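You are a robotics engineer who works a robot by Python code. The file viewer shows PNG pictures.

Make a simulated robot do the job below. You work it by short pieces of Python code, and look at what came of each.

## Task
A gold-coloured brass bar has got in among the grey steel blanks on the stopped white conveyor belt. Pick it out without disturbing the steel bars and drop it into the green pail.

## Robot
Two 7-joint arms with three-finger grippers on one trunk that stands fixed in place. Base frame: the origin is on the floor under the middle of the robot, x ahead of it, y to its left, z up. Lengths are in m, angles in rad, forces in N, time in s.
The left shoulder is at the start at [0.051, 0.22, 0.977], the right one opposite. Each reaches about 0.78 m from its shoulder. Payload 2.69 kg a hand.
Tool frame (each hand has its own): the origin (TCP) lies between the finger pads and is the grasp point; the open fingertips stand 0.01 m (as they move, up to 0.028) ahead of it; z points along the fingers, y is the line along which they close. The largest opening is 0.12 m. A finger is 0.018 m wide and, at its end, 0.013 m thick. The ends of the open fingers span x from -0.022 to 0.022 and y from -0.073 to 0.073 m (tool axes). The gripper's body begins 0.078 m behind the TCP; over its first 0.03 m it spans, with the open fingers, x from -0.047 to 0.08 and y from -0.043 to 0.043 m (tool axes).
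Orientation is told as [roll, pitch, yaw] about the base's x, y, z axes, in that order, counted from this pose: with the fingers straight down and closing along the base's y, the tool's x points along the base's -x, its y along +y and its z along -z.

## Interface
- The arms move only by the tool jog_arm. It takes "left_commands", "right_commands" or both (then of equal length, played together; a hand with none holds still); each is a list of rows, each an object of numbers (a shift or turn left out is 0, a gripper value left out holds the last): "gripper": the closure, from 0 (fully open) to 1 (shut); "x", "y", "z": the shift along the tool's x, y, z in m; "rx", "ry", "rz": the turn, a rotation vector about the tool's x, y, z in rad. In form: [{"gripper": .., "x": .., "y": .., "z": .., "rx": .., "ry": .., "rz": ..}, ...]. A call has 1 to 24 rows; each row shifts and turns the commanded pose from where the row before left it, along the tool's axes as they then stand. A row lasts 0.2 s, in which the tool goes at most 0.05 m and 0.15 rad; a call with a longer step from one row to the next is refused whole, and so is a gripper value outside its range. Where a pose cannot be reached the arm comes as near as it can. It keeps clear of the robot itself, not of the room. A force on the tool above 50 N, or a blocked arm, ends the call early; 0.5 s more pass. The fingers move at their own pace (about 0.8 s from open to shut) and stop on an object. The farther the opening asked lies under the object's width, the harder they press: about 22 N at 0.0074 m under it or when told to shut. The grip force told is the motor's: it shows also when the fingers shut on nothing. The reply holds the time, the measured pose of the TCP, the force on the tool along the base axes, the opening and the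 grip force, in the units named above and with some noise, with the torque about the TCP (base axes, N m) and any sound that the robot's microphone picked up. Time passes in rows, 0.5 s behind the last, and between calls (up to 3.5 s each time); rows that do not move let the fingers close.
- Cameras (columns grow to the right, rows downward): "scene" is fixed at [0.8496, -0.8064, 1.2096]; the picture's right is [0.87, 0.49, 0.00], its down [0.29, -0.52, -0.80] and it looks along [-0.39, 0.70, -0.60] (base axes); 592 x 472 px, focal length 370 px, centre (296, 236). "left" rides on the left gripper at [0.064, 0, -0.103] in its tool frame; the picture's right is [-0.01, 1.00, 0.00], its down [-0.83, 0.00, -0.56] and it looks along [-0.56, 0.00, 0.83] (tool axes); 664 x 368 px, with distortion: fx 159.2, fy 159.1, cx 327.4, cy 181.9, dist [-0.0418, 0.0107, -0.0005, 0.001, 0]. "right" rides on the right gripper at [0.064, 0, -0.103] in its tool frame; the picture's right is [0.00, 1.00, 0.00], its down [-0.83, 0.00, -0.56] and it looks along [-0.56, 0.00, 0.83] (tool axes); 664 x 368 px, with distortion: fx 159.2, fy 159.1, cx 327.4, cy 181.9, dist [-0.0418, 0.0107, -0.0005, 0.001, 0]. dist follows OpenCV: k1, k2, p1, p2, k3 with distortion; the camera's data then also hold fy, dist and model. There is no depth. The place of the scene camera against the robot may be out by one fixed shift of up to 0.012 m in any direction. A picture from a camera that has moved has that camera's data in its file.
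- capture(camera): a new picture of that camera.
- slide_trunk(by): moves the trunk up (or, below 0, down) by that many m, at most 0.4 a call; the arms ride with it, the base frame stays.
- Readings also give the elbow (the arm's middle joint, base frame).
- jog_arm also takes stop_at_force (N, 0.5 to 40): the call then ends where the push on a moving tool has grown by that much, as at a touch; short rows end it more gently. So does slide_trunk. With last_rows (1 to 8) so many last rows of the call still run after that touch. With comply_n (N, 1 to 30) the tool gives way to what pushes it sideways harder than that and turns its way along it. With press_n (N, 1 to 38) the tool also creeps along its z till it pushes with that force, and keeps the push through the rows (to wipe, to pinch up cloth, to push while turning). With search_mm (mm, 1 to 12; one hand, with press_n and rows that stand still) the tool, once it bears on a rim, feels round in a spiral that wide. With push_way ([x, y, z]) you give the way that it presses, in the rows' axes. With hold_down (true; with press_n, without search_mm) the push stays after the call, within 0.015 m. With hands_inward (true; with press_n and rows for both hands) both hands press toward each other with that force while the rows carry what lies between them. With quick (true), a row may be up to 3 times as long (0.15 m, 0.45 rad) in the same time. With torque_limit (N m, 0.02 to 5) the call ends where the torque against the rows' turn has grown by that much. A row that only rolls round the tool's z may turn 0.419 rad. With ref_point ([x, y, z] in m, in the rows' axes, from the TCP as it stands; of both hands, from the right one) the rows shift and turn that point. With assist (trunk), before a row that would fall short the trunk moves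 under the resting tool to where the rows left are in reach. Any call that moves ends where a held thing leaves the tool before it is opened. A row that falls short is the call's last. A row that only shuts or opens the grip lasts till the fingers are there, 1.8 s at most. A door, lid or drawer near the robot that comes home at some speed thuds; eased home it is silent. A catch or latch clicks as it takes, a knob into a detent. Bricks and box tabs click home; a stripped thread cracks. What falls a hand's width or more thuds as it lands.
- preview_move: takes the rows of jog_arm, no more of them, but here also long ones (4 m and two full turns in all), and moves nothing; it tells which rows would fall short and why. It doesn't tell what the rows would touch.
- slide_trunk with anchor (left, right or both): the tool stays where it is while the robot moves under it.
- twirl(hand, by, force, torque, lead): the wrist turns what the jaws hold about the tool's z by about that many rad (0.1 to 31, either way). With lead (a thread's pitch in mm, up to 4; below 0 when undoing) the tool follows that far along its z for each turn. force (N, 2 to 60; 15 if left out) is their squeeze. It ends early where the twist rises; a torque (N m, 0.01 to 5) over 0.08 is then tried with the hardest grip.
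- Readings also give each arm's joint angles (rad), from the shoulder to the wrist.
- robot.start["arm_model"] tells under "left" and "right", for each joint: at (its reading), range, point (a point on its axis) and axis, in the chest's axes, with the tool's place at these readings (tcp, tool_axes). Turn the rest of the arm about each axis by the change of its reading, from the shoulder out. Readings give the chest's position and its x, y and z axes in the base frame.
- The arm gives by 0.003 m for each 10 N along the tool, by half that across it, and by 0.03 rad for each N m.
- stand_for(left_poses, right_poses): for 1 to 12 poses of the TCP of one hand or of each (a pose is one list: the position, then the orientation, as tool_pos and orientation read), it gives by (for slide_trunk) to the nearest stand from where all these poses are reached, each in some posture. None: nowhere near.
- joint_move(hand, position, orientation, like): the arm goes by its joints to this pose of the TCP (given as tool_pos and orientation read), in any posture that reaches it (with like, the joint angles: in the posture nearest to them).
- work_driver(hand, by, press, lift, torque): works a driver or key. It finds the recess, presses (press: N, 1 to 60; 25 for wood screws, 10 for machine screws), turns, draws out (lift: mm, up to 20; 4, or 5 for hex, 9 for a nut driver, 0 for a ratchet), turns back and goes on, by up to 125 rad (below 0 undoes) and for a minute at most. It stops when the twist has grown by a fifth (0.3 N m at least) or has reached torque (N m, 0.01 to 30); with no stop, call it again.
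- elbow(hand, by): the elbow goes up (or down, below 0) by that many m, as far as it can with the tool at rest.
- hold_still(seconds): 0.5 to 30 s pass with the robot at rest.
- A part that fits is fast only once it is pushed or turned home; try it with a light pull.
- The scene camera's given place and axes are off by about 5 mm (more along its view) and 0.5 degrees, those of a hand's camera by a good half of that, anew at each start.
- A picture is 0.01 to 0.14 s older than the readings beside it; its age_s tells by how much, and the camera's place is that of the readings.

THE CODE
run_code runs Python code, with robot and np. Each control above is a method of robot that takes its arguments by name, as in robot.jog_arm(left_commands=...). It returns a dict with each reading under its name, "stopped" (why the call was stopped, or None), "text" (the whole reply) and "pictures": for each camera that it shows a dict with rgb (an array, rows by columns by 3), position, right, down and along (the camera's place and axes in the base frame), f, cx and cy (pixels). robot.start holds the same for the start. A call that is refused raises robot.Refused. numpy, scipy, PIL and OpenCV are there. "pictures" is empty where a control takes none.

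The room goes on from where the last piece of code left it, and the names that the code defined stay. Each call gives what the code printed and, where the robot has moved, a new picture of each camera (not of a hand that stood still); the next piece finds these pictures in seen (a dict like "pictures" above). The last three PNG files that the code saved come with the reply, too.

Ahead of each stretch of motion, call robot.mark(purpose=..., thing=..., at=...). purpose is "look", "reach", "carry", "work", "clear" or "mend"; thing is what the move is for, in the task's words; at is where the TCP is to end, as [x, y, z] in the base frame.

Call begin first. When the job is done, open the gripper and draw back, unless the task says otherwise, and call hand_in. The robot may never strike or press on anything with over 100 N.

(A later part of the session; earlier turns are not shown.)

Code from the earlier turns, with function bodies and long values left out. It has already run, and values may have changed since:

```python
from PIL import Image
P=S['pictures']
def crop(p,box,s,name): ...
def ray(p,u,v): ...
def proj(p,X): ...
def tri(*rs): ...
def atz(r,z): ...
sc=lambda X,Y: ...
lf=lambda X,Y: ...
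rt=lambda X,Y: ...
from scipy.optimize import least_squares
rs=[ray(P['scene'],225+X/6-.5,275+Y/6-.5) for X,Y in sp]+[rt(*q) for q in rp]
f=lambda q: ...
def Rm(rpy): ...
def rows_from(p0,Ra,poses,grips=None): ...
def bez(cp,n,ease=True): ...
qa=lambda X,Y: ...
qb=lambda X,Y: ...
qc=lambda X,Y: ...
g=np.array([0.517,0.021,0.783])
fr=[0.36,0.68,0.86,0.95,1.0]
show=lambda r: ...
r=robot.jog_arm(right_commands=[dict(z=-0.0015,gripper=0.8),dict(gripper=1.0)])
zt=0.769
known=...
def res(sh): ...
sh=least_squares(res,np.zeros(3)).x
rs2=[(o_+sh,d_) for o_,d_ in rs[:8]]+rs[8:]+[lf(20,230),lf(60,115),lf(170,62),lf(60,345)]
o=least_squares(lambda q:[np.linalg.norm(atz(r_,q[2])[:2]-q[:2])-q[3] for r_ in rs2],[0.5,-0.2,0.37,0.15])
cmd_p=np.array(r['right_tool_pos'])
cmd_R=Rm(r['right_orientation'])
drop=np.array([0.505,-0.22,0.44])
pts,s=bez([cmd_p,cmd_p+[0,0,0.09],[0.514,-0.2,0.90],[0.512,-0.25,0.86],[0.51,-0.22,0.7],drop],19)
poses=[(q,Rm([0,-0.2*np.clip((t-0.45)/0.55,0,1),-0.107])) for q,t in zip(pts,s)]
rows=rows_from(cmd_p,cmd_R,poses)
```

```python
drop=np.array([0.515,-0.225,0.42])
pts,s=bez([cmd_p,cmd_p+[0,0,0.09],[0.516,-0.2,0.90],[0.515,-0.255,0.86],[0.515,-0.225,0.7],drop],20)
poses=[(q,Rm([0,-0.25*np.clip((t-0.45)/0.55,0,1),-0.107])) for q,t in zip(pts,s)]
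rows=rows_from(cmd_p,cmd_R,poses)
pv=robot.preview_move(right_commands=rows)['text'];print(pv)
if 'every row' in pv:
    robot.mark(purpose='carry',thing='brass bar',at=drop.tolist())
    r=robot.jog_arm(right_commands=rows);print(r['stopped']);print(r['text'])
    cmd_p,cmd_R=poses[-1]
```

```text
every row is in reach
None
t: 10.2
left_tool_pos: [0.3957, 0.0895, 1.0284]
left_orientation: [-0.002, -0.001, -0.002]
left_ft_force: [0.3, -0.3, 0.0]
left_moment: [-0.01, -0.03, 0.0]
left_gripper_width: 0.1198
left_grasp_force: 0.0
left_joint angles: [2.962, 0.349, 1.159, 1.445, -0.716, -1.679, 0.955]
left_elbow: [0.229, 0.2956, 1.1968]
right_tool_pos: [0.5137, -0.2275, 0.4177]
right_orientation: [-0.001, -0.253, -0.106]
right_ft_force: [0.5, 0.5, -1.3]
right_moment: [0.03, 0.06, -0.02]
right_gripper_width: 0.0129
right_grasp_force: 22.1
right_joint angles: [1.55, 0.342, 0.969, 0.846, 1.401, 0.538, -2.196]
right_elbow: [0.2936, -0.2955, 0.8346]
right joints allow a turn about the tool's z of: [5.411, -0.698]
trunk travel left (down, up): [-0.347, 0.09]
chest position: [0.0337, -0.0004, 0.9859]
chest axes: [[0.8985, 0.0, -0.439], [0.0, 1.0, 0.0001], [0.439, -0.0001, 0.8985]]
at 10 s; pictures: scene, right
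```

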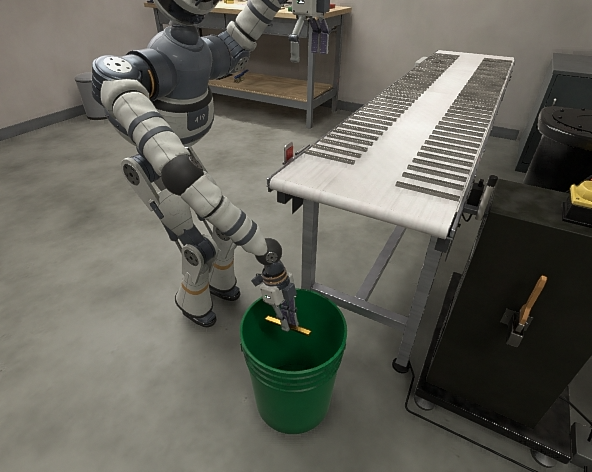

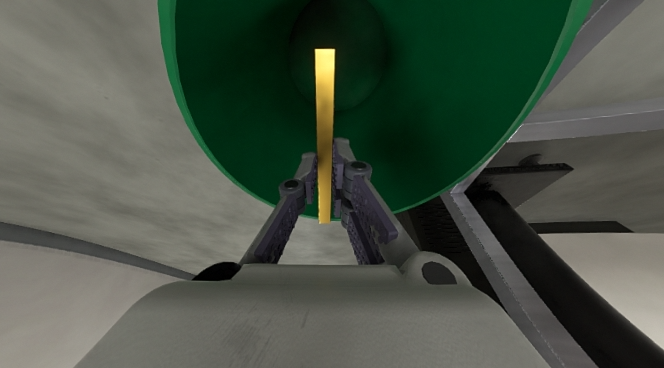

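```python
robot.mark(purpose='clear',thing='brass bar',at=drop.tolist())
r=robot.jog_arm(right_commands=[dict(gripper=0.0)]);print(r['stopped']);print(r['text'])
pp=r['pictures']['right'] if 'right' in r['pictures'] else robot.capture(camera='right')['pictures']['right']
crop(pp,(240,0,440,140),5,'a.png')
```

```text
None
t: 11.3
left_tool_pos: [0.3957, 0.0895, 1.0282]
left_orientation: [-0.002, -0.001, -0.002]
left_ft_force: [-0.8, -0.5, -0.6]
left_mean force: [-0.17, 0.26, 0.15]
left_moment: [-0.03, 0.01, 0.02]
left_gripper_width: 0.1198
left_grasp_force: 0.1
left_joint angles: [2.96, 0.349, 1.159, 1.445, -0.716, -1.679, 0.955]
left_elbow: [0.229, 0.2956, 1.1968]
right_tool_pos: [0.5139, -0.2274, 0.418]
right_orientation: [-0.001, -0.254, -0.106]
right_ft_force: [0.5, -0.3, 0.3]
right_mean force: [0.17, 0.04, -0.32]
right_moment: [0.01, -0.02, 0.0]
right_gripper_width: 0.1197
right_grasp_force: 0.1
right_joint angles: [1.552, 0.342, 0.967, 0.846, 1.401, 0.536, -2.194]
right_elbow: [0.2936, -0.2955, 0.8346]
right joints allow a turn about the tool's z of: [5.411, -0.698]
trunk travel left (down, up): [-0.347, 0.09]
chest position: [0.0336, -0.0003, 0.9859]
chest axes: [[0.8985, 0.0, -0.4389], [0.0, 1.0, 0.0], [0.4389, 0.0, 0.8985]]
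heard: thud
at 11 s; pictures: scene, right, a.png
```

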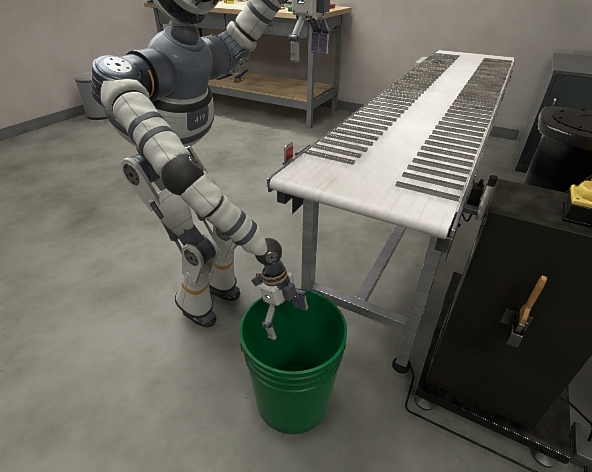

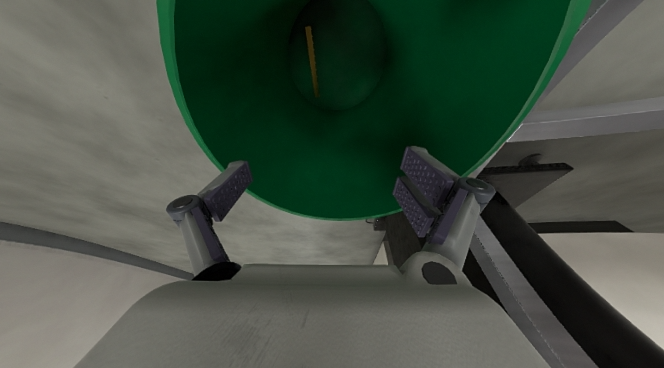

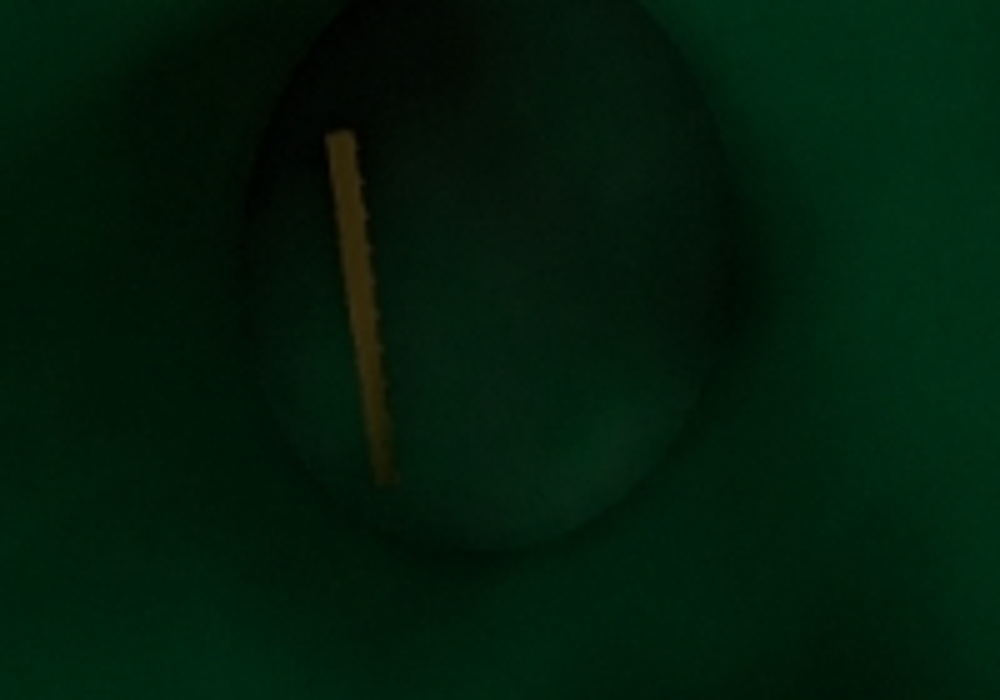

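```python
end=np.array([0.47,-0.25,0.58])
pts,s=bez([cmd_p,end],6)
rows=rows_from(cmd_p,cmd_R,[(q,cmd_R) for q in pts])
pv=robot.preview_move(right_commands=rows)['text'];print(pv)
if 'every row' in pv:
    robot.mark(purpose='clear',thing='green pail',at=end.tolist())
    r=robot.jog_arm(right_commands=rows);show(r)
ns=robot.capture(camera='scene')['pictures']['scene'];nl=robot.capture(camera='left')['pictures']['left']
a=np.hstack([P['scene']['rgb'][40:240,260:530],ns['rgb'][40:240,260:530]])
Image.fromarray(a).resize((a.shape[1]*3,a.shape[0]*3),Image.BICUBIC).save('a.png')
b=np.vstack([P['left']['rgb'][85:255,225:664],nl['rgb'][85:255,225:664]])
Image.fromarray(b).resize((b.shape[1]*3,b.shape[0]*3),Image.BICUBIC).save('b.png')
```

```text
every row is in reach
{'stopped': None, 't': 13.0, 'right_tool_pos': [0.4732, -0.2496, 0.5802], 'right_orientation': [0.0, -0.254, -0.104], 'right_ft_force': [-0.8, -0.6, -0.2], 'right_moment': [0.0, -0.05, 0.0], 'right_gripper_width': 0.1197, 'right_grasp_force': 0.0, 'right_joint angles': [2.056, 0.749, 0.866, 1.716, 1.162, 0.798, -1.833], 'right_elbow': [0.28, -0.4032, 0.966], "right joints allow a turn about the tool's z of": [5.411, -4.712]}
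at 13 s; pictures: scene, right, a.png, b.png
```

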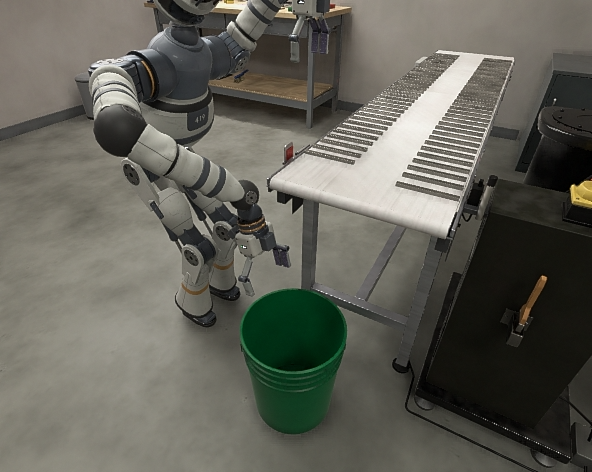

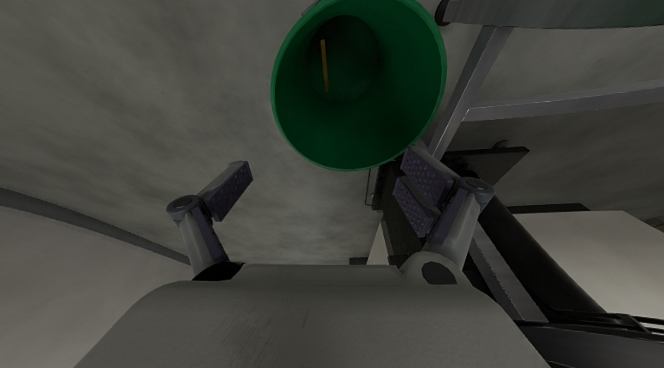

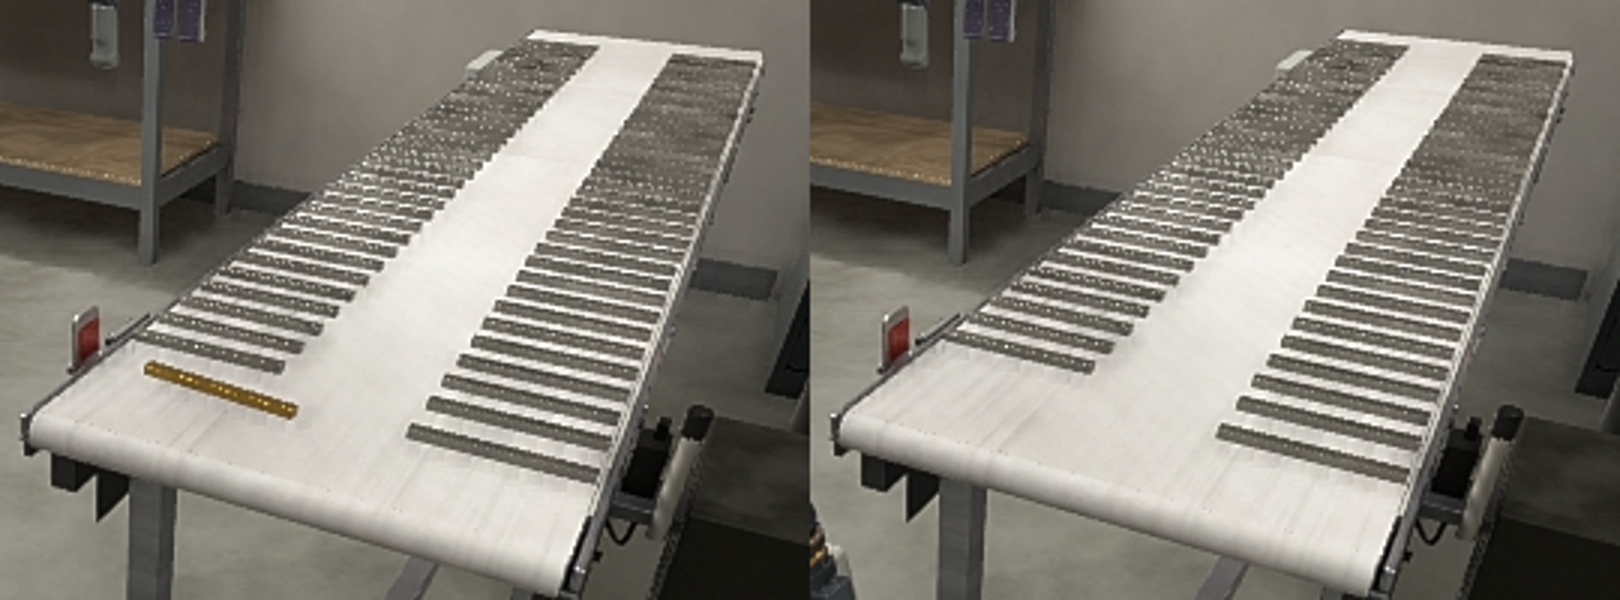

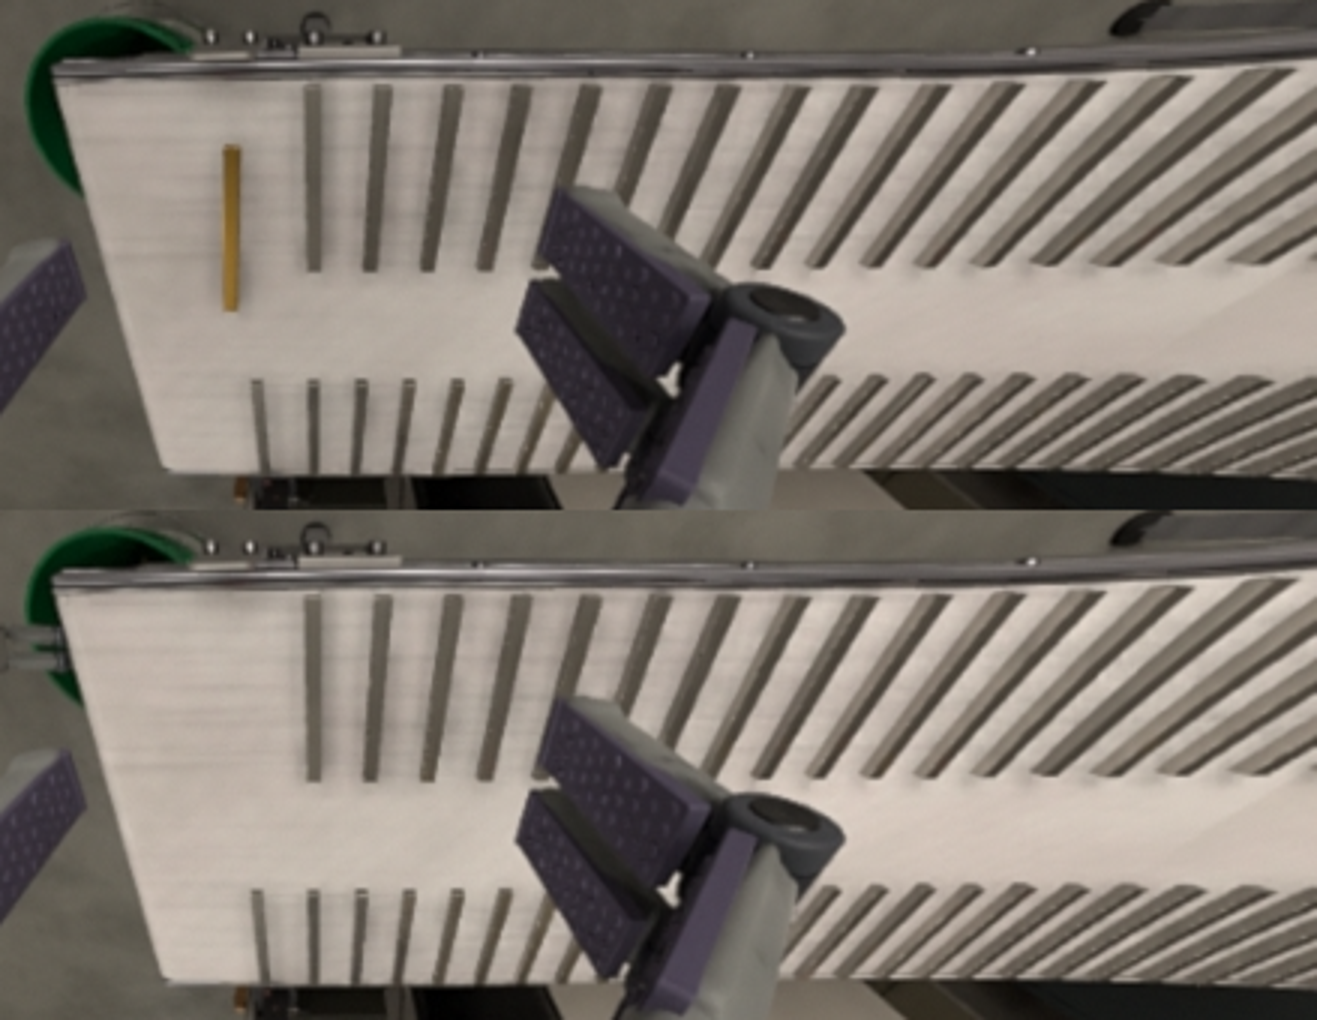

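Request:
hand_in()

```text
Handed in.
```

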